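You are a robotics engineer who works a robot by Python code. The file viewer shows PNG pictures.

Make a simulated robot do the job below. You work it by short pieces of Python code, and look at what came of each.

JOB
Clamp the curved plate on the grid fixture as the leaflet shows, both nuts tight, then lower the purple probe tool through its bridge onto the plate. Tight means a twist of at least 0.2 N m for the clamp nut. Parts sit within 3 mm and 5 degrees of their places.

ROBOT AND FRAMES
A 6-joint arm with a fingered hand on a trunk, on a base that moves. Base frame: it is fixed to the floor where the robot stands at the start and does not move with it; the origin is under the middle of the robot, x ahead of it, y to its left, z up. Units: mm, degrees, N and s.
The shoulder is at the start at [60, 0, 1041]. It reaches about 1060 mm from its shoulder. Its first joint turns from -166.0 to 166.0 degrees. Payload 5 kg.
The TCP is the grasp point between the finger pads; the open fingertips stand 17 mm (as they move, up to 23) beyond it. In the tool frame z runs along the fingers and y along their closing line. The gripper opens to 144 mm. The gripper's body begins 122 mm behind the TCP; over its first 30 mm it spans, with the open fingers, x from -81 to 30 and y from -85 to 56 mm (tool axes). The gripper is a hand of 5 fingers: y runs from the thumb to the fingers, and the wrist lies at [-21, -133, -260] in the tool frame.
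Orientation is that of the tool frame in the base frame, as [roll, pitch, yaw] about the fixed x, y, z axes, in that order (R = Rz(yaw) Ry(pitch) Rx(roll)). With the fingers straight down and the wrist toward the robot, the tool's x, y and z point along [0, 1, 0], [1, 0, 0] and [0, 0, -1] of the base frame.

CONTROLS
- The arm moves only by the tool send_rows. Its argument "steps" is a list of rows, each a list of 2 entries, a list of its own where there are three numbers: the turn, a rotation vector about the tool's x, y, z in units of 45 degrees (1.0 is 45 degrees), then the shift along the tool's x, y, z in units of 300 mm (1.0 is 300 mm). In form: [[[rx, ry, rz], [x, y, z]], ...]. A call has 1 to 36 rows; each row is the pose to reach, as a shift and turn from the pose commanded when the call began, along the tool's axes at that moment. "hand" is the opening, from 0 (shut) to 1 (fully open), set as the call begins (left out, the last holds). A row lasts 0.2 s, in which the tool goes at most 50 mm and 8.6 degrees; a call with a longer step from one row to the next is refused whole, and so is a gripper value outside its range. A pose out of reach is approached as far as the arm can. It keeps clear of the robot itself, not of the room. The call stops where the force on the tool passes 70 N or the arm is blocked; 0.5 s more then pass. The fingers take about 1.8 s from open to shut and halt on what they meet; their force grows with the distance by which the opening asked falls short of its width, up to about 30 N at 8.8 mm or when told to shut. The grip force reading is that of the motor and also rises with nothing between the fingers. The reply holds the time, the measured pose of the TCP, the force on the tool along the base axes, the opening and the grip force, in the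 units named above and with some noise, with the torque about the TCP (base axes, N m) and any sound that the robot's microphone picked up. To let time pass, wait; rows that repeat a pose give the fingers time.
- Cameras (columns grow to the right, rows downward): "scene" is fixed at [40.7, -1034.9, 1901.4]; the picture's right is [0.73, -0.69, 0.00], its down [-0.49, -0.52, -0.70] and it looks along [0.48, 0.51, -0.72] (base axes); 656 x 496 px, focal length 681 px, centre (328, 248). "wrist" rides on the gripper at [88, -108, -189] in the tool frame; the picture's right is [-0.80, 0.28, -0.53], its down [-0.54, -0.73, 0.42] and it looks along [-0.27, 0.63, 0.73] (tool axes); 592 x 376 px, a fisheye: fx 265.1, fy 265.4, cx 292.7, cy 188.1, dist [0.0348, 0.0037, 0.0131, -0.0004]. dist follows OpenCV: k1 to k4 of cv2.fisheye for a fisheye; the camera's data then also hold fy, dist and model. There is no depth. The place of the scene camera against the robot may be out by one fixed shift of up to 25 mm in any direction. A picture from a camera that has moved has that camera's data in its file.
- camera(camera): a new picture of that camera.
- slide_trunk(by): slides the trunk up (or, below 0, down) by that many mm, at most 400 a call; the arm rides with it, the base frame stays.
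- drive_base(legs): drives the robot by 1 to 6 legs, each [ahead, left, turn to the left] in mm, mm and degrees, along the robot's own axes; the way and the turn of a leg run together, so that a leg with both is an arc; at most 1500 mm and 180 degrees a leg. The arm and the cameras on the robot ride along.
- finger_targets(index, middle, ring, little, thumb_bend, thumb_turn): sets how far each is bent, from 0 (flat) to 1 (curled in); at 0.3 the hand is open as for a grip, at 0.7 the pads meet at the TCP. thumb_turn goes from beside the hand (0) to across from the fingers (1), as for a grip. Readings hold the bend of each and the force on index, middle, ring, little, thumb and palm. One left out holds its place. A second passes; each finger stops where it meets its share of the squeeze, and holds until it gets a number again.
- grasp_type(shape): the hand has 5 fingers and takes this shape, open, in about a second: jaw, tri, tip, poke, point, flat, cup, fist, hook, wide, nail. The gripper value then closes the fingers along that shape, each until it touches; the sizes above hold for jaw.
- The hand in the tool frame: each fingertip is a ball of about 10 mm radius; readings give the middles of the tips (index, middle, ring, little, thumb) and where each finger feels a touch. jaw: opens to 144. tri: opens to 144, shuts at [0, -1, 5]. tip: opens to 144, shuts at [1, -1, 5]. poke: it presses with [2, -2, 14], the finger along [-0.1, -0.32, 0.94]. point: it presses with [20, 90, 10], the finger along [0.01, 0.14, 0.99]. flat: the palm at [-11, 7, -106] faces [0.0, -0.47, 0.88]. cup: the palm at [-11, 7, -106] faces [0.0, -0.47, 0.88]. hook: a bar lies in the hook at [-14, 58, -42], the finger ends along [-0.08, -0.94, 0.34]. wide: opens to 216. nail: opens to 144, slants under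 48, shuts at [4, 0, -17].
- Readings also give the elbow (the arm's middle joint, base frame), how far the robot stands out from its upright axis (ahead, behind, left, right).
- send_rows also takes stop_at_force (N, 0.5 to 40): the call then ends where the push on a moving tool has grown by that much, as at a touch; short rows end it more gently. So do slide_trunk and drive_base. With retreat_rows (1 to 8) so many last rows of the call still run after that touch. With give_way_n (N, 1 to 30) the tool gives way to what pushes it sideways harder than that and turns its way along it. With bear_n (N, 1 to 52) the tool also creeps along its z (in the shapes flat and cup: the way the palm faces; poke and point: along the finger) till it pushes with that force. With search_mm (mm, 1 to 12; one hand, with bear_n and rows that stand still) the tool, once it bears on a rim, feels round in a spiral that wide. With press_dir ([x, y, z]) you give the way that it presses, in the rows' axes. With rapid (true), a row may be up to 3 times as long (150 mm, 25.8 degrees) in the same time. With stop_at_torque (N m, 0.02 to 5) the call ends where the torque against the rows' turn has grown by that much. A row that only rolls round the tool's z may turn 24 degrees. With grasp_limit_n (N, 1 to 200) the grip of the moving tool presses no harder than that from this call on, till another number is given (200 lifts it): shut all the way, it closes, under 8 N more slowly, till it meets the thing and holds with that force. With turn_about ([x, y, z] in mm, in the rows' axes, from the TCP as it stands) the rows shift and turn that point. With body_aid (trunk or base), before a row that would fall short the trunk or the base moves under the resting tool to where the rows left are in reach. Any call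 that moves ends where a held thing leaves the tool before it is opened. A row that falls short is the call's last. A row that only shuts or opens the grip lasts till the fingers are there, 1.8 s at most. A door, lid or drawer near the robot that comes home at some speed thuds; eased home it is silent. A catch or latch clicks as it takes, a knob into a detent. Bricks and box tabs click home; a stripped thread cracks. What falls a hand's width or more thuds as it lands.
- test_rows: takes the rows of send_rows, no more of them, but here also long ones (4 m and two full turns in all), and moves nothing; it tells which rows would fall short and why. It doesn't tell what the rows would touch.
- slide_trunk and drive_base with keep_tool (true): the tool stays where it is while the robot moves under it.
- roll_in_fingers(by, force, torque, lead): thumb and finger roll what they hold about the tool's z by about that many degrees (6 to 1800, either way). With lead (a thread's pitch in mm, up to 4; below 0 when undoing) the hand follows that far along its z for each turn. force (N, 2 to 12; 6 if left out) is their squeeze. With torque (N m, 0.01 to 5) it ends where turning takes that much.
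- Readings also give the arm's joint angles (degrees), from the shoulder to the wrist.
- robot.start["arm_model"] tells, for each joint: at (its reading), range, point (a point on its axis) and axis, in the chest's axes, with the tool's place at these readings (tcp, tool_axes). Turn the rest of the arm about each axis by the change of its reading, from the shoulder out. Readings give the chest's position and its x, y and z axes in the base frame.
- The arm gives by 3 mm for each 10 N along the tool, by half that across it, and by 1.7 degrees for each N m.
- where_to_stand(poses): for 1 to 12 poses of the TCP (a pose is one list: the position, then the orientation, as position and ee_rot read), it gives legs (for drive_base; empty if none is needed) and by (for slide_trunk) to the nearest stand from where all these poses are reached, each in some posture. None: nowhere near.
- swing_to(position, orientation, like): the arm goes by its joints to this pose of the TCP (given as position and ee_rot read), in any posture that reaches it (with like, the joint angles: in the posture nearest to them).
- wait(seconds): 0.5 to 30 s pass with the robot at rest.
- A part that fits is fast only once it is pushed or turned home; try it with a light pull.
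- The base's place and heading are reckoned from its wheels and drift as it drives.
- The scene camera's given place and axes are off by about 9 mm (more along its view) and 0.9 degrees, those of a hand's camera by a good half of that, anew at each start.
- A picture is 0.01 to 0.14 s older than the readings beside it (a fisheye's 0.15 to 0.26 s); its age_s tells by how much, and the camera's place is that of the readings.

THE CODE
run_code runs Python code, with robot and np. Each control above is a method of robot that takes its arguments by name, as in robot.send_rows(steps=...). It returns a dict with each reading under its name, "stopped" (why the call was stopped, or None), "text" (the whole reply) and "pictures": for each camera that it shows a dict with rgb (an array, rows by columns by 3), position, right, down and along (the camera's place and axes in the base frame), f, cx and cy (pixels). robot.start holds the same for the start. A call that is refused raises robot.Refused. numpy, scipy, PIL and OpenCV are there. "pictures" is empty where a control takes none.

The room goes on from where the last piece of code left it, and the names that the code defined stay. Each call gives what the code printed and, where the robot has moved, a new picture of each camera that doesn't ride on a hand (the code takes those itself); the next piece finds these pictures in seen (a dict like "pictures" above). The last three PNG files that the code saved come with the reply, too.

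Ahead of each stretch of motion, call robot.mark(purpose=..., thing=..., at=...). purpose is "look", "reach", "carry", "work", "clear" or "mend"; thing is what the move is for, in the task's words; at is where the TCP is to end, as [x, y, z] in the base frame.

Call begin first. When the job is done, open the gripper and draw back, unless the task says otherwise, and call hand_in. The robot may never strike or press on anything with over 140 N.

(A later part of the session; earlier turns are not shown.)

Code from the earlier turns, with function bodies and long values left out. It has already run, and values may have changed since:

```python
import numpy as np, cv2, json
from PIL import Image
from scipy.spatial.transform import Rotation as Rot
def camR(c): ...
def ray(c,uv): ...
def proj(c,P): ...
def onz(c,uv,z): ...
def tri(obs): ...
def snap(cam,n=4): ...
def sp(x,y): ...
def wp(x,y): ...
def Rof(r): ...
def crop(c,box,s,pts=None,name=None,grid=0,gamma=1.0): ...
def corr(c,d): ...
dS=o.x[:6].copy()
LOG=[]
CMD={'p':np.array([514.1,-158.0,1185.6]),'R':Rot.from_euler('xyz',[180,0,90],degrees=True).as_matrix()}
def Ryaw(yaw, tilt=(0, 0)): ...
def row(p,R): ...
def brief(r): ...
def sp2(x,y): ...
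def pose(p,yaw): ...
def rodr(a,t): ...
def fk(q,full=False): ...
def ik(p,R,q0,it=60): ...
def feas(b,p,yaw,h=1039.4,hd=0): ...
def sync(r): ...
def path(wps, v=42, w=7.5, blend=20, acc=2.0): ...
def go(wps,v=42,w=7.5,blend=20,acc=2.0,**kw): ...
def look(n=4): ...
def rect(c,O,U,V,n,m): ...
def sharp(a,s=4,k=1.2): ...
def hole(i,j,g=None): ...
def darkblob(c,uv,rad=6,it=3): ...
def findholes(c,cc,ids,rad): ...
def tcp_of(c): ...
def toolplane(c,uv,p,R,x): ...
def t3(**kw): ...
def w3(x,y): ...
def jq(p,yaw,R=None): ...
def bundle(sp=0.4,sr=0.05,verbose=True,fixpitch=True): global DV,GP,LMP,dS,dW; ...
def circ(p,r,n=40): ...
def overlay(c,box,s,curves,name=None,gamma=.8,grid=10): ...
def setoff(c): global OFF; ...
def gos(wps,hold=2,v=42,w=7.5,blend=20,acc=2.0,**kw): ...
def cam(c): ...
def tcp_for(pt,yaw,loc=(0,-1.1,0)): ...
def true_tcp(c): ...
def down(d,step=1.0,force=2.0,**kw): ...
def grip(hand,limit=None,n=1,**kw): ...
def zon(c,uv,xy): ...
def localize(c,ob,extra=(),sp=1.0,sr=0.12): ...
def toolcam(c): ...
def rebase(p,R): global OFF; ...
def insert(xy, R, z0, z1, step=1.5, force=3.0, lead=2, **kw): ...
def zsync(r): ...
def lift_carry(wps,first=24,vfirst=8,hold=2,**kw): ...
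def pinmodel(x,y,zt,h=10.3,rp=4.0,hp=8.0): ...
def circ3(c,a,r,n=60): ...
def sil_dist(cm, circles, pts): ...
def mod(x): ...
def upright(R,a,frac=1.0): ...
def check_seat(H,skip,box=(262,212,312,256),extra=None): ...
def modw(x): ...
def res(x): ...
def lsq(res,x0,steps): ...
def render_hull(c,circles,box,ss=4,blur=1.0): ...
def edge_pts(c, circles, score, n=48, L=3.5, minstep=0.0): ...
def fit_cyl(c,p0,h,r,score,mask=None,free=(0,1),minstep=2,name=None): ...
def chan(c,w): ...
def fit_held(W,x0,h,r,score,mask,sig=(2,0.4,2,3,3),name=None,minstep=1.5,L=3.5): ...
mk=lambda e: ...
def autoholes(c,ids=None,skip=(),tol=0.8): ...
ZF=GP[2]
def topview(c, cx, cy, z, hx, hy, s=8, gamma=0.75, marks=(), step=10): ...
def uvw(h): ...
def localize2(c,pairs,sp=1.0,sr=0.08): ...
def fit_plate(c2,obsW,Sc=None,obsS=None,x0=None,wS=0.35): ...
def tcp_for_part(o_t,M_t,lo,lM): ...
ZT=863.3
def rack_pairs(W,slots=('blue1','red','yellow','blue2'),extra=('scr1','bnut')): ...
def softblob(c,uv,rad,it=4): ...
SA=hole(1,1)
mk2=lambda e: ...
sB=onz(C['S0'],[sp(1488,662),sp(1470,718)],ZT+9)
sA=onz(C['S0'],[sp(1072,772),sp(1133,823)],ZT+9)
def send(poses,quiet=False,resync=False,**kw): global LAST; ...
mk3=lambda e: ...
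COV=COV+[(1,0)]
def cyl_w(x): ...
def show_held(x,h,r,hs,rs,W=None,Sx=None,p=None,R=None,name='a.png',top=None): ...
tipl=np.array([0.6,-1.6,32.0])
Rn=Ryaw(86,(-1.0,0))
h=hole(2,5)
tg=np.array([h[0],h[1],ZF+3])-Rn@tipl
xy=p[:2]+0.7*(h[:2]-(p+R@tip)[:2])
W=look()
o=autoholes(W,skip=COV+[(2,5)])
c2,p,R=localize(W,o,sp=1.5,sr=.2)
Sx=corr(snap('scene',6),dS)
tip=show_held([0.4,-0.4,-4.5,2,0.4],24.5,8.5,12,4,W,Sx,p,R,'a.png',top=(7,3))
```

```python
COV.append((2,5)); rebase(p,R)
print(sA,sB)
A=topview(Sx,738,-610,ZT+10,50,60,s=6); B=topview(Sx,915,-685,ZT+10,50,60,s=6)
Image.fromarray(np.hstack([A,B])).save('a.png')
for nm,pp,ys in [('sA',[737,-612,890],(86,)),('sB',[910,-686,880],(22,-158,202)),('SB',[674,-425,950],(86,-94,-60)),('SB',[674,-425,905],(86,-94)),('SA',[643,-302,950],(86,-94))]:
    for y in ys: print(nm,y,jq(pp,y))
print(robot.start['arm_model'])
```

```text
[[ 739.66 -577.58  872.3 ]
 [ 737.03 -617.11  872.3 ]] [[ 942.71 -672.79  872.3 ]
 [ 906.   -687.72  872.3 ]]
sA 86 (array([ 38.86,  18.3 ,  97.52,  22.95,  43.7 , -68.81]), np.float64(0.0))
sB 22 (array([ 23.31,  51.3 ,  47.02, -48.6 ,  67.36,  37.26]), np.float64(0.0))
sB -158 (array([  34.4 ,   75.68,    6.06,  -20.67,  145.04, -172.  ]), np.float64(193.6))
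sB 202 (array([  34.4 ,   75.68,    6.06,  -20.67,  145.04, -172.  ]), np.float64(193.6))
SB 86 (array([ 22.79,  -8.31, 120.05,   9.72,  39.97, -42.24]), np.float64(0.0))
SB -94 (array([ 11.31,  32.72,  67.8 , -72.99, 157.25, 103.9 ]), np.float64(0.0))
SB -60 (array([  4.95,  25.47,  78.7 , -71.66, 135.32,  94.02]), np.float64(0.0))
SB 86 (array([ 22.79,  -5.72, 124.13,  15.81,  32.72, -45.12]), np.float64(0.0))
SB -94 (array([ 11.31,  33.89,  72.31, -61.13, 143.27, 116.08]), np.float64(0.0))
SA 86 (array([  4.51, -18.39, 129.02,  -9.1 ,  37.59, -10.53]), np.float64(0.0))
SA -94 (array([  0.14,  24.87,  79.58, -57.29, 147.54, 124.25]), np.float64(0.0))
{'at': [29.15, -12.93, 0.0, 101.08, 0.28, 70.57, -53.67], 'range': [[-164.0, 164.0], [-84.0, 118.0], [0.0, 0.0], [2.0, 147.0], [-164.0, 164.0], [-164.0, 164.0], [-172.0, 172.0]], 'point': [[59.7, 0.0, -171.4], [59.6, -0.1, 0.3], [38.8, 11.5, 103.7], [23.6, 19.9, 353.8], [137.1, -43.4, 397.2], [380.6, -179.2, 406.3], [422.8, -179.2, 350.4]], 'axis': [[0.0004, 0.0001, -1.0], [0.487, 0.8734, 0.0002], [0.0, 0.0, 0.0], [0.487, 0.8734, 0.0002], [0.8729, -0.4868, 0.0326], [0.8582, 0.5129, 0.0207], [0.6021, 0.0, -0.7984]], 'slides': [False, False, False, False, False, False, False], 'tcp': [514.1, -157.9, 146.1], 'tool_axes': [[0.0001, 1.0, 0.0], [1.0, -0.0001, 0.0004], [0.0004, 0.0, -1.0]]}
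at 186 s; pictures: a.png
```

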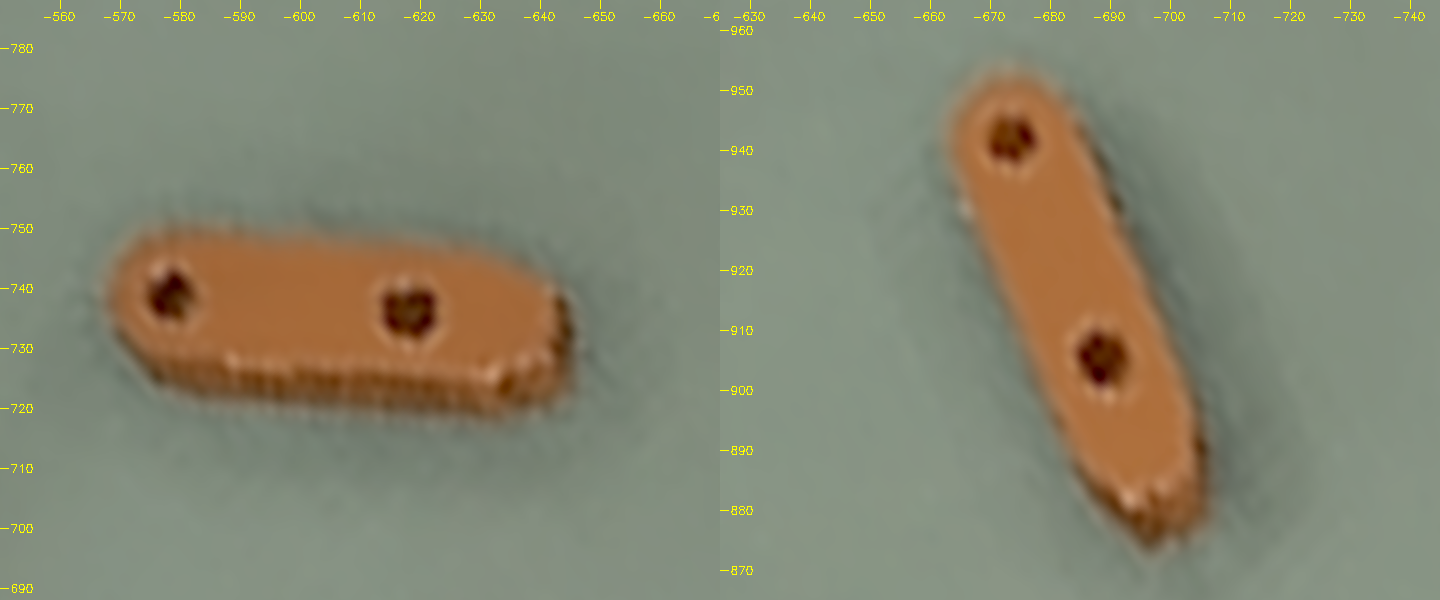

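```python
robot.mark(purpose='clear',thing='second green heel post',at=[674,-470,950])
grip(0.19)
PL=np.array([2.8,-1.5,0])
dA=(sA[1]-sA[0]); dA/=np.linalg.norm(dA)
gp=sA[1]+2*dA; tg=tcp_for([gp[0],gp[1],925],86,PL)
robot.mark(purpose='reach',thing='first orange strap',at=[tg[0],tg[1],859])
p0=CMD['p'].copy()
gos([(p0+[0,0,50],Ryaw(86)),([tg[0]-15,tg[1]+35,945],Ryaw(86)),(tg,Ryaw(86))],hold=0,blend=20)
r=robot.grasp_type(shape='nail'); LAST=r
gos([([tg[0],tg[1],888],Ryaw(86))],v=8,hold=2,hand=0.24)
W=look(); o=autoholes(W,skip=COV); c2,p,R=localize(W,o,sp=1.5,sr=.2)
print(LAST['fingertips'])
Image.fromarray(W['rgb']).save('b.png')
overlay(c2,(220,190,320,300),9,[circ(sA[0],4),circ(sA[1],4.7)],'a.png',.7)
```

```text
{'stopped': None, 'time_s': 187.8, 'position': [674.4, -466.5, 900.5], 'ee_rot': [179.0, -0.3, 85.8], 'contact_force': [-0.1, -0.6, 0.5], 'ft_torque': [-0.01, 0.0, 0.01], 'gripper_width': 27.1, 'gripper_force': 0.2, 'finger forces': [0.0, 0.0, 0.0, 0.0, 0.0, 0.1], 'joint angles': [28.5, -3.4, 0.0, 122.9, 23.5, 33.4, -56.8]}
tips [-0.3, 23.7, 5.3] [0.5, -25.4, 3.9]
{'stopped': None, 'time_s': 190.6, 'position': [736.1, -623.9, 924.4], 'ee_rot': [179.7, 0.1, 85.8], 'contact_force': [-0.6, 0.4, 0.7], 'ft_torque': [0.02, -0.01, 0.02], 'gripper_width': 26.8, 'gripper_force': 0.0, 'finger forces': [0.0, 0.0, 0.0, 0.1, 0.1, 0.0], 'joint angles': [39.8, 16.9, 0.0, 94.3, 19.4, 48.3, -67.4]}
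{'stopped': None, 'time_s': 193.8, 'position': [736.8, -623.9, 887.2], 'ee_rot': [179.7, 0.1, 85.8], 'contact_force': [0.5, -0.2, 0.1], 'ft_torque': [0.01, -0.02, 0.0], 'gripper_width': 37.0, 'gripper_force': 0.0, 'finger forces': [0.1, 0.0, 0.1, 0.0, 0.0, 0.1], 'joint angles': [39.8, 18.9, 0.0, 97.1, 23.9, 43.6, -70.2]}
loc n 4 rms 0.10 corr [-0.53  0.12 -0.41 -0.03 -0.18 -0.08] tcp [ 737.02 -622.8   886.55] OFF [-1.18 -0.8  -1.45] rot [-0.24 -0.02  0.1 ]
[[3.2, 27.8, -16.4], [-13.4, -4.7, -67.1], [-35.1, -9.7, -78.1], [-50.3, -11.2, -87.0], [1.5, -31.4, -17.8]]
at 194 s; pictures: scene, b.png, a.png
```

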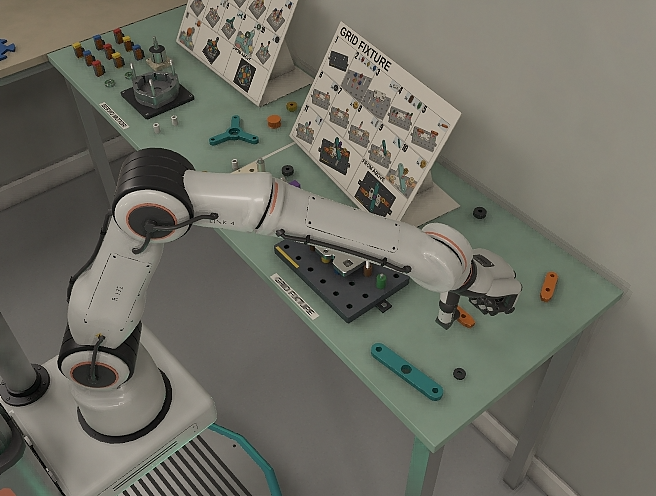

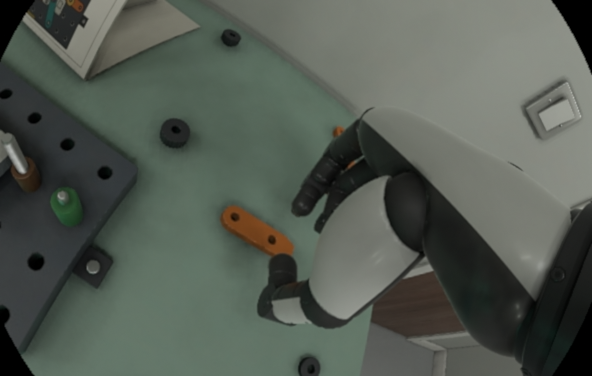

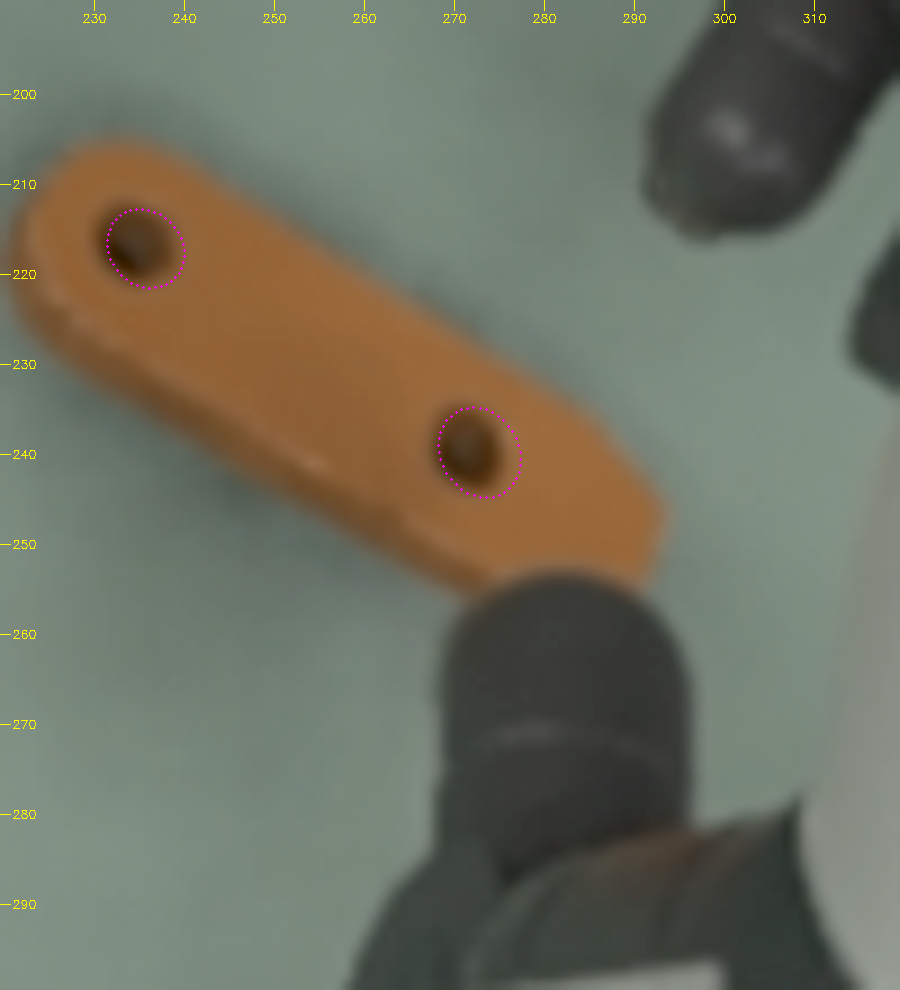

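```python
def redblob(c,uv,rad,it=4):
    d=dict(c); g=c['rgb'].astype(float)[...,0]; d['rgb']=np.repeat(g[...,None],3,2); return softblob(d,uv,rad,it)
hs=[]
for k in range(2):
    uw=redblob(W,proj(c2,sA[k])[0],6.5); us=redblob(Sx,proj(Sx,sA[k])[0],3.2)
    P,e=tri([(c2,uw),(Sx,us)]); print(uw,us,P,e,onz(c2,uw,872.3)); hs.append((uw,P))
for z in (871,872,873,874):
    q=np.array([onz(c2,h_[0],z)[0] for h_ in hs]); print(z,np.linalg.norm(q[0]-q[1]),np.degrees(np.arctan2(*(q[0]-q[1])[[1,0]])))
Image.fromarray(topview(c2,738,-605,873,25,50,s=12)).save('a.png')
```

```text
[234.45 216.68] [447.59 302.81] [ 740.91 -577.04  869.7 ] [0.1133476991790074, 0.11334769917894356] [[ 739.42 -576.44  872.3 ]]
[271.24 239.6 ] [462.92 315.62] [ 738.1  -616.82  869.64] [0.29842183216645907, 0.29842183216642565] [[ 736.42 -615.61  872.3 ]]
871 39.5386595368661 85.6236833441436
872 39.34378977717273 85.62368334414363
873 39.148920017479256 85.62368334414364
874 38.95405025778567 85.62368334414364
at 194 s; pictures: a.png
```

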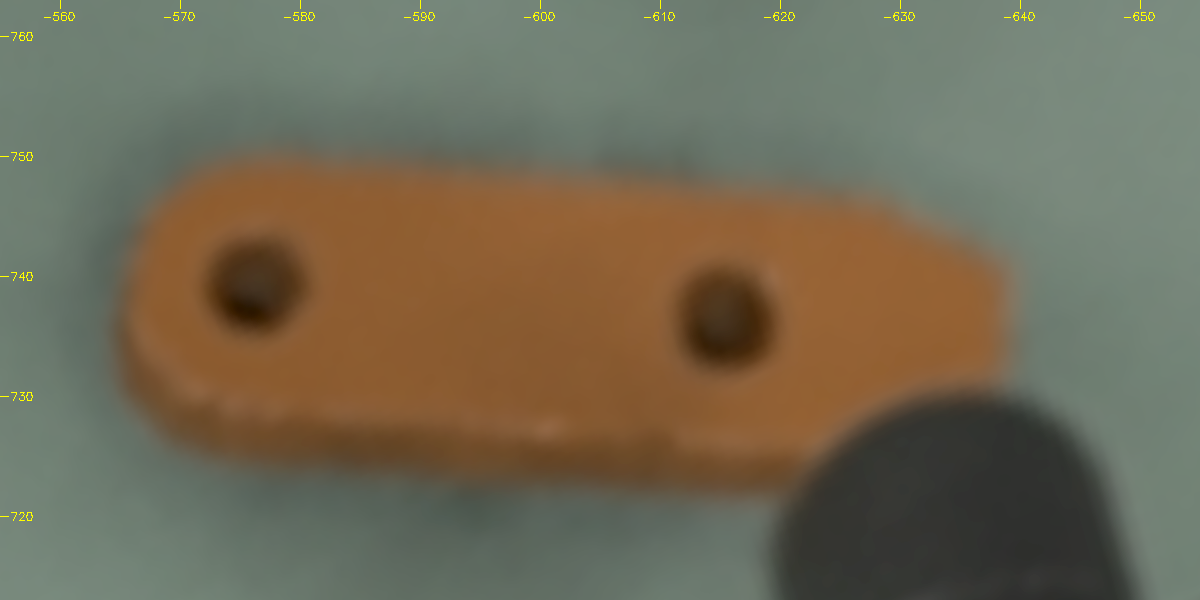

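```python
rebase(p,R)
sA=np.array([hs[0][1],hs[1][1]]); dA=(sA[1]-sA[0]); dA/=np.linalg.norm(dA)
gp=sA[1]+1.5*dA; tg=tcp_for([gp[0],gp[1],857.7],85.8,PL)
gos([(tg+[0,0,14],Ryaw(85.8)),(tg,Ryaw(85.8))],v=8,blend=5,hold=2,stop_at_force=3)
W=look(); o=autoholes(W,skip=COV); c2,p,R=localize(W,o,sp=1.5,sr=.2)
tc=toolcam(W)
prs=[(sA[k],redblob(W,proj(c2,sA[k])[0],7)) for k in range(2)]
c2,p,R=localize(W,o,extra=prs,sp=1.5,sr=.2)
print([R.T@(s-p) for s in sA])
overlay(c2,(220,180,330,280),9,[circ(sA[0],4),circ(sA[1],4.7)],'a.png',.7)
```

```text
{'stopped': None, 'time_s': 195.7, 'position': [740.0, -620.6, 859.4], 'ee_rot': [179.9, 0.0, 85.8], 'contact_force': [0.4, 0.4, 0.7], 'ft_torque': [-0.02, 0.0, 0.02], 'gripper_width': 34.1, 'gripper_force': 0.1, 'finger forces': [0.0, 0.0, 0.0, 0.0, 0.0, 0.1], 'joint angles': [39.4, 20.9, 0.0, 98.4, 27.1, 40.4, -72.0]}
loc n 4 rms 0.14 corr [-1.23  0.86  0.06 -0.11 -0.33 -0.01] tcp [ 740.41 -620.3   858.73] OFF [1.12 0.92 1.03] rot [ 0.05  0.09 -0.18]
loc n 6 rms 0.14 corr [-1.14  0.88 -0.09 -0.14 -0.31  0.01] tcp [ 740.26 -620.43  858.88] OFF [0.97 0.79 1.18] rot [ 0.05  0.08 -0.15]
[array([ 43.35,  -2.42, -10.75]), array([  3.47,  -2.41, -10.75])]
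at 196 s; pictures: scene, a.png
```

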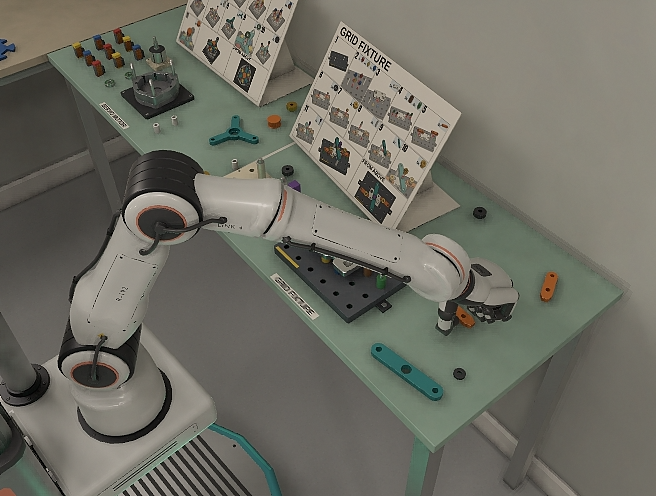

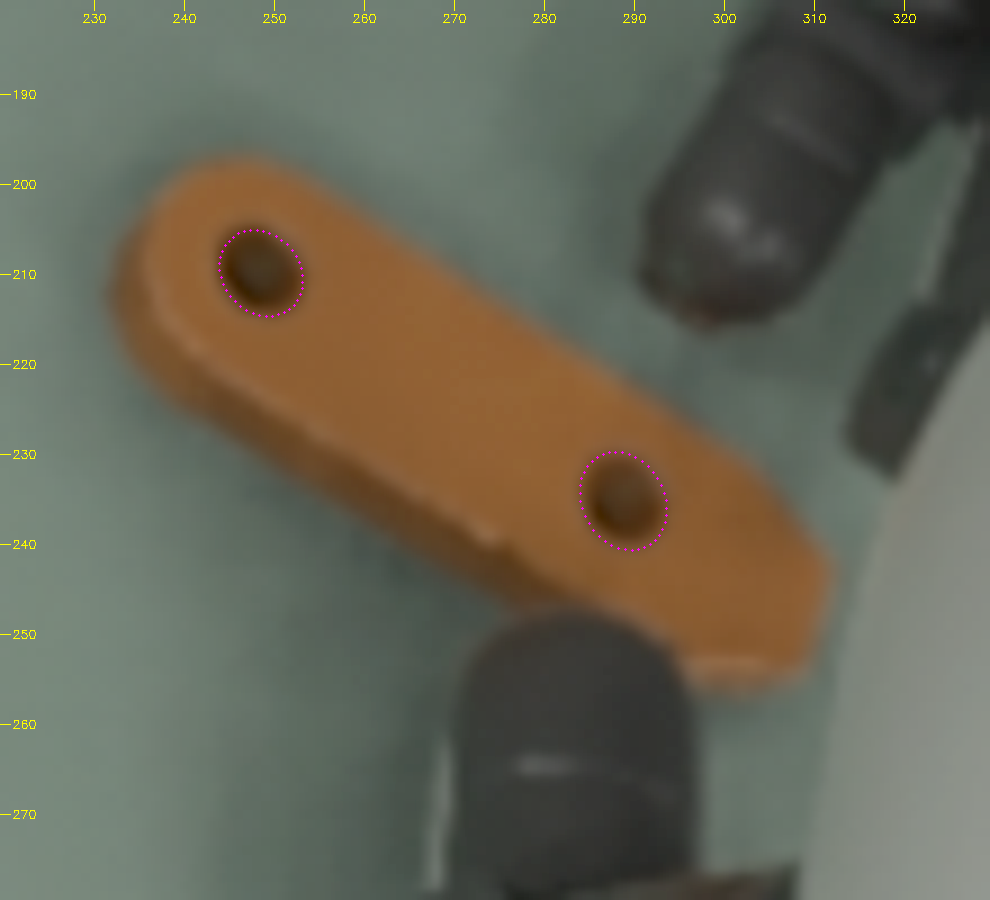

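```python
rebase(p,R)
q=CMD['p']+R@np.array([0,-0.6,1.6])
r=send([(q,R)],hand=0,grasp_limit_n=15)
r=grip(0,15) if r['finger forces'][0]<10 else r
print(r['fingertips'],r['touch'])
W=look(); o=autoholes(W,skip=COV); c2,p,R=localize(W,o,sp=1.5,sr=.2)
prs=[(sA[k],redblob(W,proj(c2,sA[k])[0],7)) for k in range(2)]
print([onz(c2,u,869.7) for a,u in prs],sA)
overlay(c2,(220,180,330,280),9,[circ(sA[0],4),circ(sA[1],4.7)],'a.png',.7)
```

```text
{'stopped': None, 'time_s': 196.4, 'position': [740.1, -621.9, 858.8], 'ee_rot': [179.8, 0.0, 85.8], 'contact_force': [-1.2, 0.0, -0.2], 'ft_torque': [-0.02, 0.03, 0.03], 'gripper_width': 23.5, 'gripper_force': 0.0, 'finger forces': [0.0, 0.2, 0.1, 0.0, 0.1, 0.1], 'joint angles': [39.6, 20.9, 0.0, 98.6, 27.4, 40.3, -72.4]}
{'stopped': None, 'time_s': 197.1, 'position': [740.2, -622.0, 859.3], 'ee_rot': [179.8, 0.1, 85.8], 'contact_force': [0.4, -0.2, 0.5], 'ft_torque': [0.01, 0.02, -0.01], 'gripper_width': 14.4, 'gripper_force': 4.9, 'finger forces': [4.2, 0.1, 0.0, 0.1, 4.0, 0.0], 'joint angles': [39.5, 20.9, 0.0, 98.5, 27.3, 40.3, -72.3]}
tips [4.6, 16.3, -15.4] [3.2, -21.2, -17.7]
[[4.6, 16.3, -15.4], [-11.7, -4.7, -70.6], [-35.7, -10.3, -81.3], [-50.7, -11.5, -91.8], [3.2, -21.2, -17.7]] [[3.9, 8.6, -10.6], None, None, None, [-0.2, -12.4, -9.0]]
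loc n 4 rms 0.14 corr [-1.63 -0.25 -0.5  -0.11 -0.32  0.01] tcp [ 739.52 -621.07  857.24] OFF [-0.13 -0.68 -0.04] rot [-0.06  0.04  0.02]
[array([[ 739.96, -576.18,  869.7 ]]), array([[ 733.07, -616.49,  869.7 ]])] [[ 740.91 -577.04  869.7 ]
 [ 738.1  -616.82  869.64]]
at 197 s; pictures: scene, a.png
```

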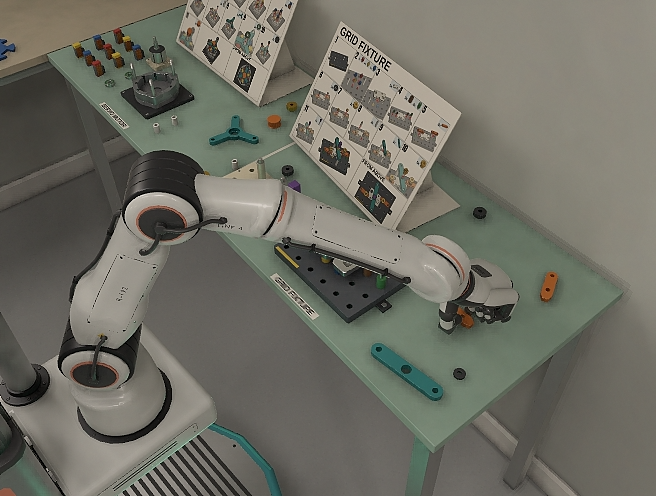

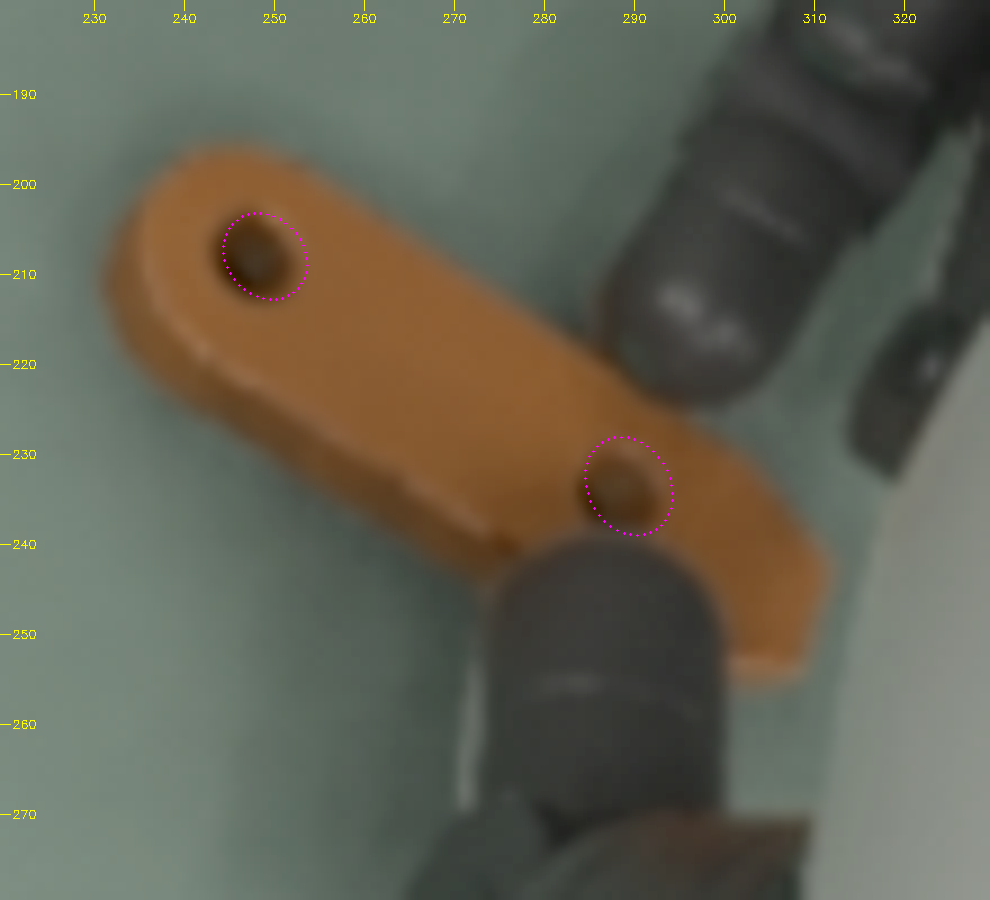

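```python
rebase(p,R)
rr=robot.wait(seconds=0.5); print(rr['finger forces'],rr['fingertips'][0],rr['fingertips'][4],rr['touch'],rr['contact_force'])
assert rr['finger forces'][0]>8
lo=np.array([3.5,-1.9,-4.5])  # middle hole, underside, tool frame
tg=np.array([SA[0],SA[1],943])-Ryaw(86)@lo
robot.mark(purpose='carry',thing='first orange strap',at=[tg[0],tg[1],ZF+20])
p0=CMD['p'].copy()
lift_carry([([p0[0]-15,p0[1]+20,950],Ryaw(86)),([tg[0]+12,tg[1]-50,952],Ryaw(86)),(tg,Ryaw(86))],first=16)
W=look(); o=autoholes(W,skip=COV); c2,p,R=localize(W,o,sp=1.5,sr=.2)
Sx=corr(snap('scene',6),dS)
Image.fromarray(W['rgb']).save('b.png')
overlay(c2,(220,180,330,280),9,[circ(SA+[0,0,55],4),circ(hole(1,0)+[0,0,31],3)],'a.png',.7)
```

```text
[5.9, 0.1, 0.0, 0.0, 6.0, 0.0] [4.3, 16.1, -15.2] [3.2, -21.2, -17.7] [[-0.2, 8.3, -9.6], None, None, None, [0.5, -13.7, -7.8]] [0.4, 0.7, 2.5]
Traceback (most recent call last):
  File "code100", line 3, in <module>
    assert rr['finger forces'][0]>8
           ^^^^^^^^^^^^^^^^^^^^^^^^
AssertionError
at 198 s; pictures: scene
```

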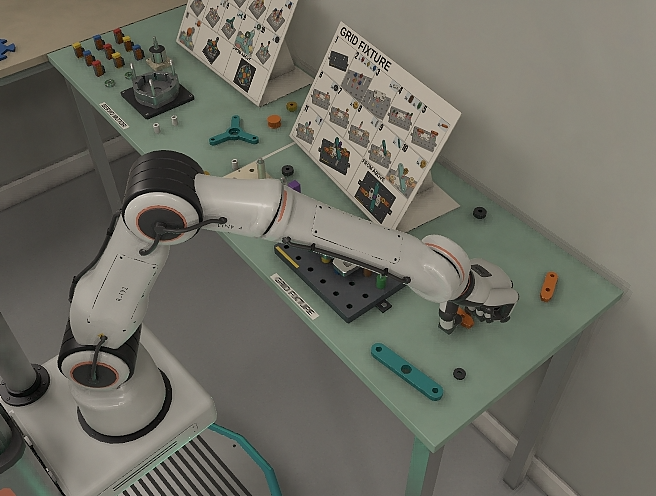

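```python
for l in LOG:
    if l.get('shape')=='nail' and l['finger forces'][0]>1:
        print(l['time_s'],l['position'],l['gripper_width'],l['gripper_force'],l['finger forces'][0],l['finger forces'][4],l['contact_force'],l['fingertips'][0],l['fingertips'][4],l['touch'][0],l['touch'][4])
print(rr['text'])
W=look(); o=autoholes(W,skip=COV); c2,p,R=localize(W,o,sp=1.5,sr=.2)
overlay(c2,(220,180,330,280),9,[circ(sA[0],4),circ(sA[1],4.7)],'a.png',.7)
```

```text
38.4 [652.6, -96.5, 868.8] 26.9 0.0 2.3 0.0 [0.1, 1.0, 3.4] [3.2, 23.5, -15.8] [2.5, -24.7, -18.0] [9.1, 21.9, -7.7] None
40.5 [652.8, -98.4, 870.7] 13.4 7.9 11.1 4.7 [-1.9, -3.3, 3.3] [4.2, 15.8, -15.7] [2.4, -17.4, -17.0] [3.6, 9.4, -13.5] [2.4, -9.1, -17.1]
45.2 [638.6, -345.6, 890.9] 10.4 8.3 6.7 6.8 [0.8, 0.3, -0.1] [4.9, 14.9, -15.7] [2.4, -17.4, -17.0] [2.2, 7.7, -7.5] [2.0, -10.4, -7.7]
47.1 [637.6, -346.3, 896.8] 10.4 7.4 6.3 6.5 [0.4, 0.3, -0.1] [4.9, 14.9, -15.7] [2.4, -17.4, -17.0] [1.5, 8.3, -7.9] [1.0, -10.0, -8.6]
48.7 [638.2, -345.4, 892.4] 11.0 7.5 6.4 6.5 [0.3, 0.8, -0.7] [4.9, 14.9, -15.7] [2.4, -17.4, -17.0] [1.0, 8.3, -7.8] [0.9, -10.6, -7.3]
50.6 [639.7, -345.0, 892.3] 10.9 8.1 6.2 6.3 [0.1, 0.9, 0.2] [3.7, 15.3, -15.9] [3.6, -18.1, -18.1] [2.2, 8.3, -10.1] [1.4, -10.7, -8.3]
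54.0 [638.4, -346.6, 883.3] 9.7 7.8 6.3 6.3 [0.3, 0.1, -0.5] [4.8, 13.4, -15.8] [2.9, -17.9, -17.6] [3.2, 7.7, -8.0] [1.9, -9.4, -7.5]
55.7 [639.0, -344.6, 886.6] 27.2 0.0 12.1 0.1 [-3.1, 7.4, 7.6] [3.5, 22.8, -17.0] [2.5, -24.3, -18.2] [-1.7, 50.5, -19.0] None
64.0 [647.8, -140.7, 876.5] 9.7 12.5 8.2 7.7 [-0.4, -1.2, 1.2] [3.9, 13.4, -15.5] [3.2, -17.8, -17.5] [2.0, 7.3, -8.8] [2.9, -10.3, -8.5]
68.4 [636.3, -384.4, 898.1] 8.0 6.8 6.8 6.8 [0.2, 0.7, -0.1] [4.5, 13.4, -14.7] [3.2, -17.8, -17.5] [3.3, 6.9, -8.6] [2.0, -11.0, -7.8]
72.2 [633.9, -382.6, 882.1] 8.1 8.2 7.6 7.8 [0.2, 0.5, 0.5] [4.5, 13.4, -14.7] [3.2, -17.8, -17.5] [2.3, 7.0, -8.0] [1.7, -11.1, -7.1]
80.4 [657.5, -17.4, 875.7] 11.1 7.4 4.6 4.3 [0.6, -0.4, 1.4] [3.8, 13.7, -16.0] [3.1, -18.8, -17.2] [2.5, 7.0, -9.8] [1.3, -10.4, -8.6]
84.5 [680.0, -347.7, 897.2] 8.0 6.9 7.2 7.4 [-0.1, -0.8, -0.3] [3.6, 13.7, -14.5] [4.7, -19.1, -17.0] [1.0, 6.5, -7.7] [1.4, -12.0, -8.2]
88.6 [677.4, -348.2, 881.3] 8.6 8.6 7.7 8.9 [0.5, 1.0, 0.2] [3.6, 13.7, -14.5] [4.3, -18.1, -17.0] [2.8, 6.4, -8.8] [2.1, -11.3, -7.2]
104.0 [852.6, -464.6, 856.2] 43.3 24.7 17.4 20.6 [-0.1, 0.6, 0.6] [2.3, 31.6, -17.4] [2.4, -30.8, -18.4] [2.1, 25.2, -17.0] [3.5, -25.4, -11.3]
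105.7 [849.0, -464.2, 881.0] 41.3 25.0 21.0 28.9 [-0.2, 0.1, -1.9] [2.5, 30.7, -16.7] [2.8, -31.6, -17.3] [0.8, 24.1, -15.3] [3.8, -25.0, -8.7]
109.2 [661.1, -367.3, 904.9] 41.5 24.7 22.4 37.1 [-0.1, 0.3, -1.0] [3.2, 32.3, -16.7] [1.9, -31.2, -16.4] [2.4, 24.9, -14.8] [4.9, -24.7, -8.9]
112.8 [661.6, -368.6, 888.7] 41.5 25.4 22.0 38.3 [0.1, 0.2, -0.5] [2.0, 32.3, -16.1] [1.9, -31.2, -16.4] [1.9, 25.2, -15.8] [3.8, -24.2, -9.0]
114.6 [661.9, -368.5, 888.2] 41.5 25.6 22.5 39.3 [0.7, -0.1, 0.0] [2.0, 32.3, -16.1] [2.5, -31.5, -17.7] [2.0, 25.2, -14.4] [2.5, -24.0, -9.0]
197.1 [740.2, -622.0, 859.3] 14.4 4.9 4.2 4.0 [0.4, -0.2, 0.5] [4.6, 16.3, -15.4] [3.2, -21.2, -17.7] [3.9, 8.6, -10.6] [-0.2, -12.4, -9.0]
time_s: 197.6
position: [739.3, -623.5, 860.8]
ee_rot: [179.8, 0.1, 85.8]
contact_force: [0.4, 0.7, 2.5]
mean force: [0.71, -0.36, 1.84]
ft_torque: [0.01, 0.0, 0.0]
gripper_width: 14.1
gripper_force: 8.1
shape: nail
bend: [0.73, 0.96, 0.98, 0.99, 0.49, 1.0]
finger forces: [5.9, 0.1, 0.0, 0.0, 6.0, 0.0]
fingertips: [[4.3, 16.1, -15.2], [-11.7, -5.2, -74.6], [-36.6, -9.3, -85.4], [-52.4, -10.5, -93.1], [3.2, -21.2, -17.7]]
touch: [[-0.2, 8.3, -9.6], -, -, -, [0.5, -13.7, -7.8]]
joint angles: [39.5, 20.9, 0.0, 98.5, 27.3, 40.3, -72.2]
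elbow: [312.8, -392.8, 1289.3]
trunk travel left (down, up): [-380.0, 210.0]
robot x, y, heading: [123.9, -285.9, -0.2]
stands out: [689.0, 319.0, 319.0, 423.0]
chest position: [128.6, -290.9, 969.7]
chest axes: [[1.0, 0.0006, -0.0008], [-0.0006, 1.0, 0.0005], [0.0008, -0.0005, 1.0]]
loc n 4 rms 0.14 corr [-1.35 -0.33 -0.52 -0.09 -0.36  0.03] tcp [ 739.75 -620.72  857.49] OFF [0.22 0.35 0.25] rot [ 0.01  0.02 -0.02]
at 198 s; pictures: a.png
```

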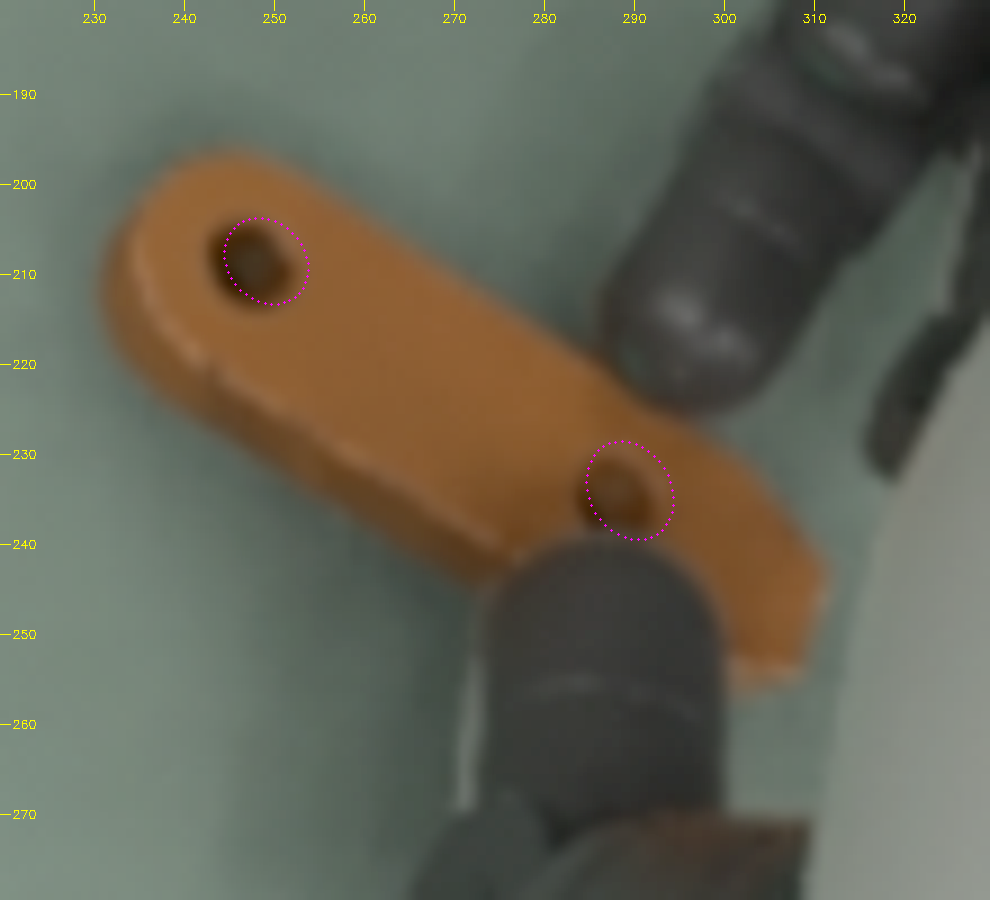

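```python
rebase(p,R)
lo=np.array([3.5,-2.4,-3.0])  # middle hole, underside, tool frame
tg=np.array([SA[0],SA[1],943])-Ryaw(86)@lo
robot.mark(purpose='carry',thing='first orange strap',at=[tg[0],tg[1],ZF+20])
p0=CMD['p'].copy()
r=send([(p0+[0,0,z],R) for z in (2,6,12,20,20)])
print(r['fingertips'][0],r['fingertips'][4],r['touch'])
W=look(); 
overlay(toolcam(W),(220,180,330,280),9,[circ([44.3,-2.4,-10.5],4),circ([4.3,-2.4,-10.5],4.7)],'a.png',.7)
```

```text
{'stopped': None, 'time_s': 198.9, 'position': [740.0, -621.3, 877.7], 'ee_rot': [179.8, 0.1, 85.8], 'contact_force': [0.5, 0.3, -1.1], 'ft_torque': [0.0, 0.0, 0.0], 'gripper_width': 11.4, 'gripper_force': 14.4, 'finger forces': [12.8, 0.1, 0.0, 0.0, 12.5, 0.0], 'joint angles': [39.4, 19.7, 0.0, 97.5, 24.8, 42.4, -70.5]}
[4.7, 15.7, -15.7] [3.3, -21.3, -17.5] [[-1.7, 8.8, -6.6], None, None, None, [-3.0, -12.3, -6.3]]
at 199 s; pictures: scene, a.png
```

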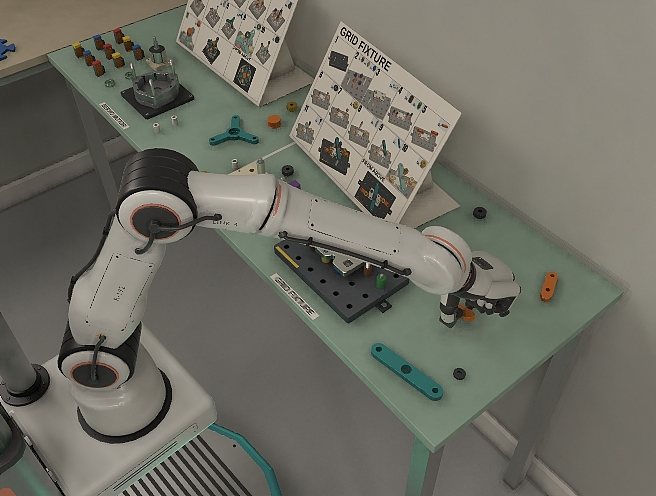

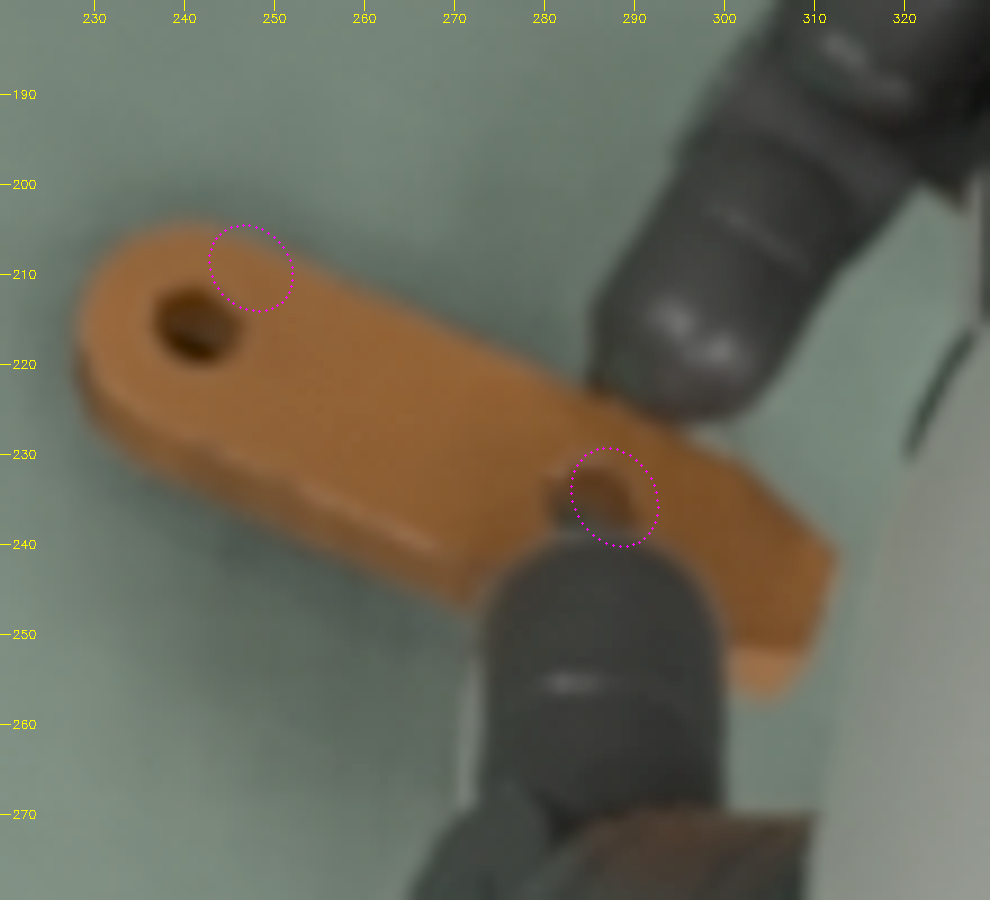

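```python
robot.mark(purpose='mend',thing='first orange strap',at=[740.5,-607,861.8])
p0=CMD['p'].copy()
r=send([(np.array([p0[0],p0[1],z]),R) for z in (873,868,864.5,862.5,861.5,861.5)],stop_at_force=5)
print(r['touch'])
grip(0.225)
W=look(); o=autoholes(W,skip=COV); c2,p,R=localize(W,o,sp=1.5,sr=.2)
prs=[redblob(W,proj(c2,sA[k])[0],7) for k in range(2)]
print([onz(c2,u,869.7) for u in prs],sA)
overlay(c2,(220,180,330,280),9,[circ(sA[0],4),circ(sA[1],4.7)],'a.png',.7)
```

```text
{'stopped': None, 'time_s': 200.3, 'position': [740.2, -623.2, 861.0], 'ee_rot': [179.9, 0.0, 85.8], 'contact_force': [0.0, -1.3, -0.8], 'ft_torque': [0.05, 0.01, 0.0], 'gripper_width': 11.8, 'gripper_force': 14.8, 'finger forces': [14.9, 0.0, 0.0, 0.0, 15.1, 0.0], 'joint angles': [39.5, 20.7, 0.0, 98.4, 26.9, 40.7, -72.0]}
[[0.2, 7.6, -8.2], None, None, None, [-0.9, -13.4, -6.4]]
{'stopped': None, 'time_s': 202.0, 'position': [740.3, -623.2, 861.2], 'ee_rot': [179.8, 0.0, 85.8], 'contact_force': [0.0, -0.1, 0.1], 'ft_torque': [0.0, -0.03, -0.01], 'gripper_width': 33.5, 'gripper_force': 0.0, 'finger forces': [0.0, 0.0, 0.0, 0.0, 0.0, 0.0], 'joint angles': [39.5, 20.7, 0.0, 98.4, 26.9, 40.6, -71.9]}
tips [3.3, 25.8, -16.3] [3.1, -28.6, -16.2]
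loc n 4 rms 0.14 corr [-1.33 -1.01  0.44  0.   -0.3  -0.05] tcp [ 739.91 -620.28  860.15] OFF [ 0.16  0.44 -1.35] rot [-0.04  0.    0.04]
[array([[ 737.99, -574.67,  869.7 ]]), array([[ 735.55, -614.44,  869.7 ]])] [[ 740.91 -577.04  869.7 ]
 [ 738.1  -616.82  869.64]]
at 202 s; pictures: scene, a.png
```

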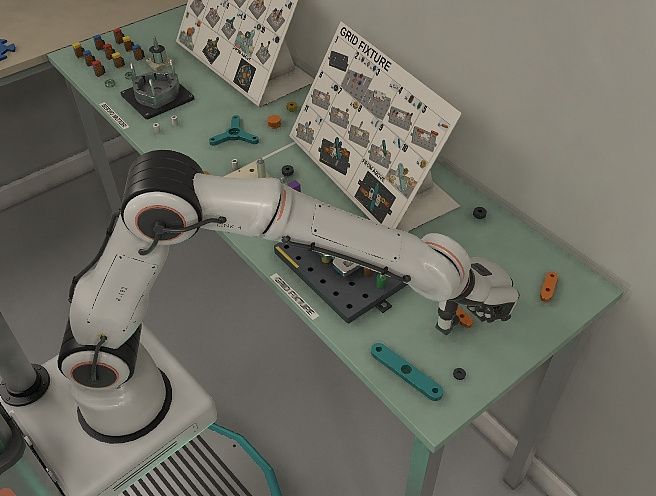

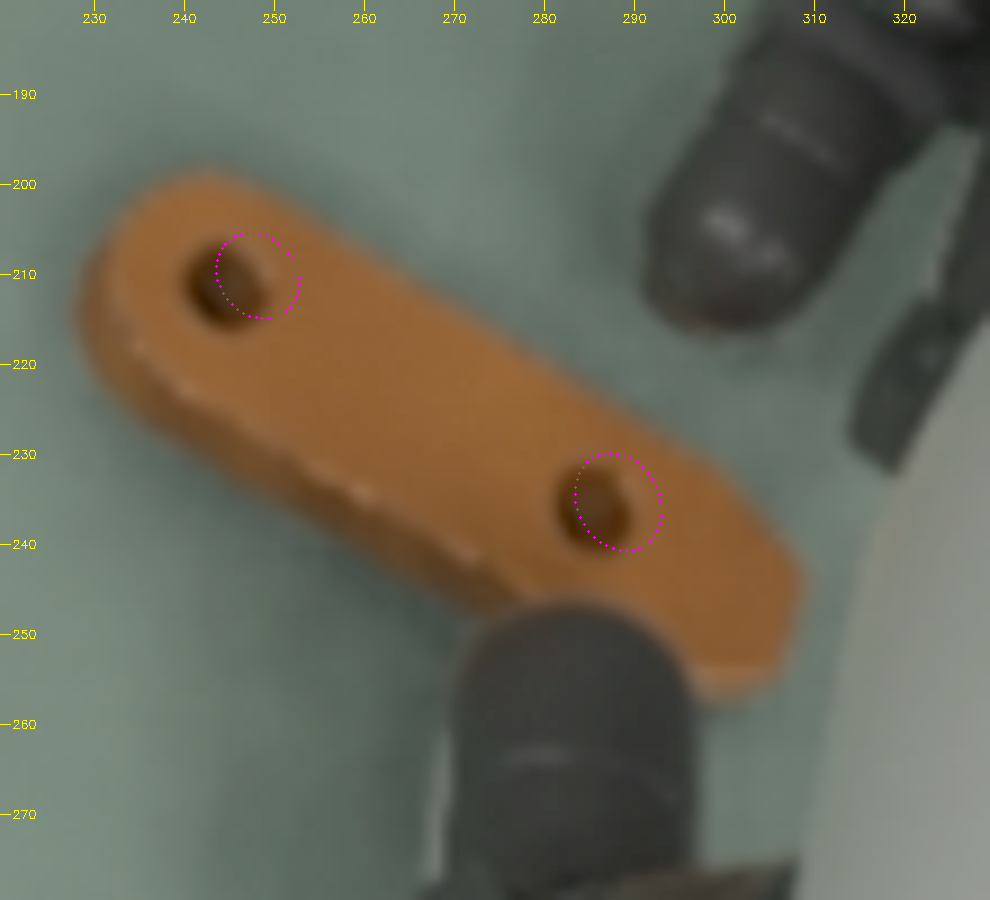

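```python
p[2]=860.5; rebase(p,R)
sA=np.array([onz(c2,u,869.7)[0] for u in prs]); dH=(sA[0]-sA[1]); dH/=np.linalg.norm(dH); yw=np.degrees(np.arctan2(dH[1],dH[0]))
PL=np.array([3.7,-2.2,0]); gp=sA[1]+13.3*dH; tg=tcp_for([gp[0],gp[1],861.3],yw,PL)
gos([(tg,Ryaw(yw))],v=8,hold=2)
W=look(6); o=autoholes(W,skip=COV); c2,p,R=localize(W,o,sp=1.5,sr=.2)
prs=[redblob(W,proj(c2,sA[k])[0],7) for k in range(2)]
q=[onz(c2,u,869.7)[0] for u in prs]; print(q,np.linalg.norm(q[0]-q[1]),[R.T@(a-p) for a in q], np.mean([a['position'] for a in W['all']],0))
overlay(c2,(220,180,330,280),9,[circ(sA[0],4),circ(sA[1],4.7)],'a.png',.7)
```

```text
{'stopped': None, 'time_s': 203.6, 'position': [738.5, -606.0, 863.8], 'ee_rot': [179.9, 0.0, 86.3], 'contact_force': [-0.4, -0.5, 0.8], 'ft_torque': [0.0, 0.0, -0.02], 'gripper_width': 33.4, 'gripper_force': 0.0, 'finger forces': [0.0, 0.1, 0.1, 0.0, 0.0, 0.1], 'joint angles': [38.4, 19.1, 0.0, 100.5, 27.3, 39.8, -71.5]}
loc n 5 rms 0.14 corr [-0.36 -0.37  0.57 -0.06 -0.29 -0.01] tcp [ 737.74 -604.98  861.44] OFF [-0.59  0.02  0.14] rot [-0.02  0.17  0.04]
Traceback (most recent call last):
  File "code104", line 7, in <module>
    q=[onz(c2,u,869.7)[0] for u in prs]; print(q,np.linalg.norm(q[0]-q[1]),[R.T@(a-p) for a in q], np.mean([a['position'] for a in W['all']],0))
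                                                                                                            ~^^^^^^^^^^^^
KeyError: 'position'
at 204 s; pictures: scene
```

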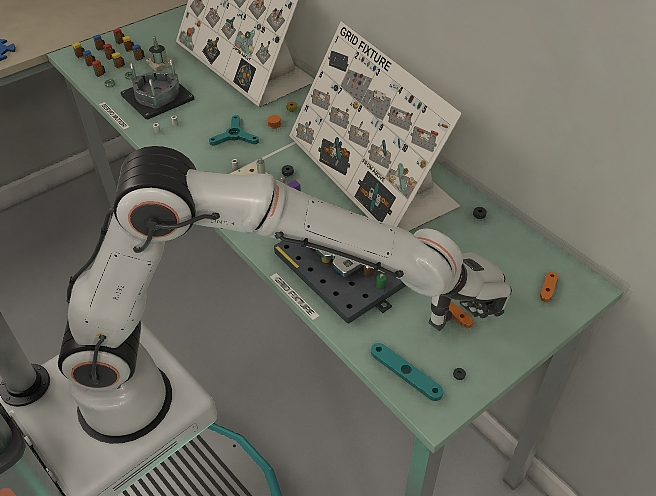

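```python
q=[onz(c2,u,869.7)[0] for u in prs]; print(q,np.linalg.norm(q[0]-q[1]),[R.T@(a-p) for a in q])
Sx=corr(snap('scene',6),dS)
for k in range(2):
    us=redblob(Sx,proj(Sx,sA[k])[0],3.2)
    if us is not None: print(tri([(c2,prs[k]),(Sx,us)]))
A=overlay(c2,(230,180,330,280),8,[circ(sA[0],4),circ(sA[1],4.7)],None,.7)
B=overlay(Sx,(425,285,475,335),16,[circ(sA[0],4),circ(sA[1],4.7)],None,.7)
Image.fromarray(np.hstack([A,B])).save('a.png')
```

```text
[array([ 737.84, -574.79,  869.7 ]), array([ 735.84, -614.82,  869.7 ])] 40.07749848670959 [array([30.15, -1.77, -8.18]), array([-9.92, -1.29, -8.29])]
(array([ 740.69, -576.05,  866.77]), [1.0149735990187825, 1.0149735990191098])
(array([ 736.53, -615.15,  869.48]), [0.5001187590610939, 0.5001187590612534])
at 204 s; pictures: a.png
```

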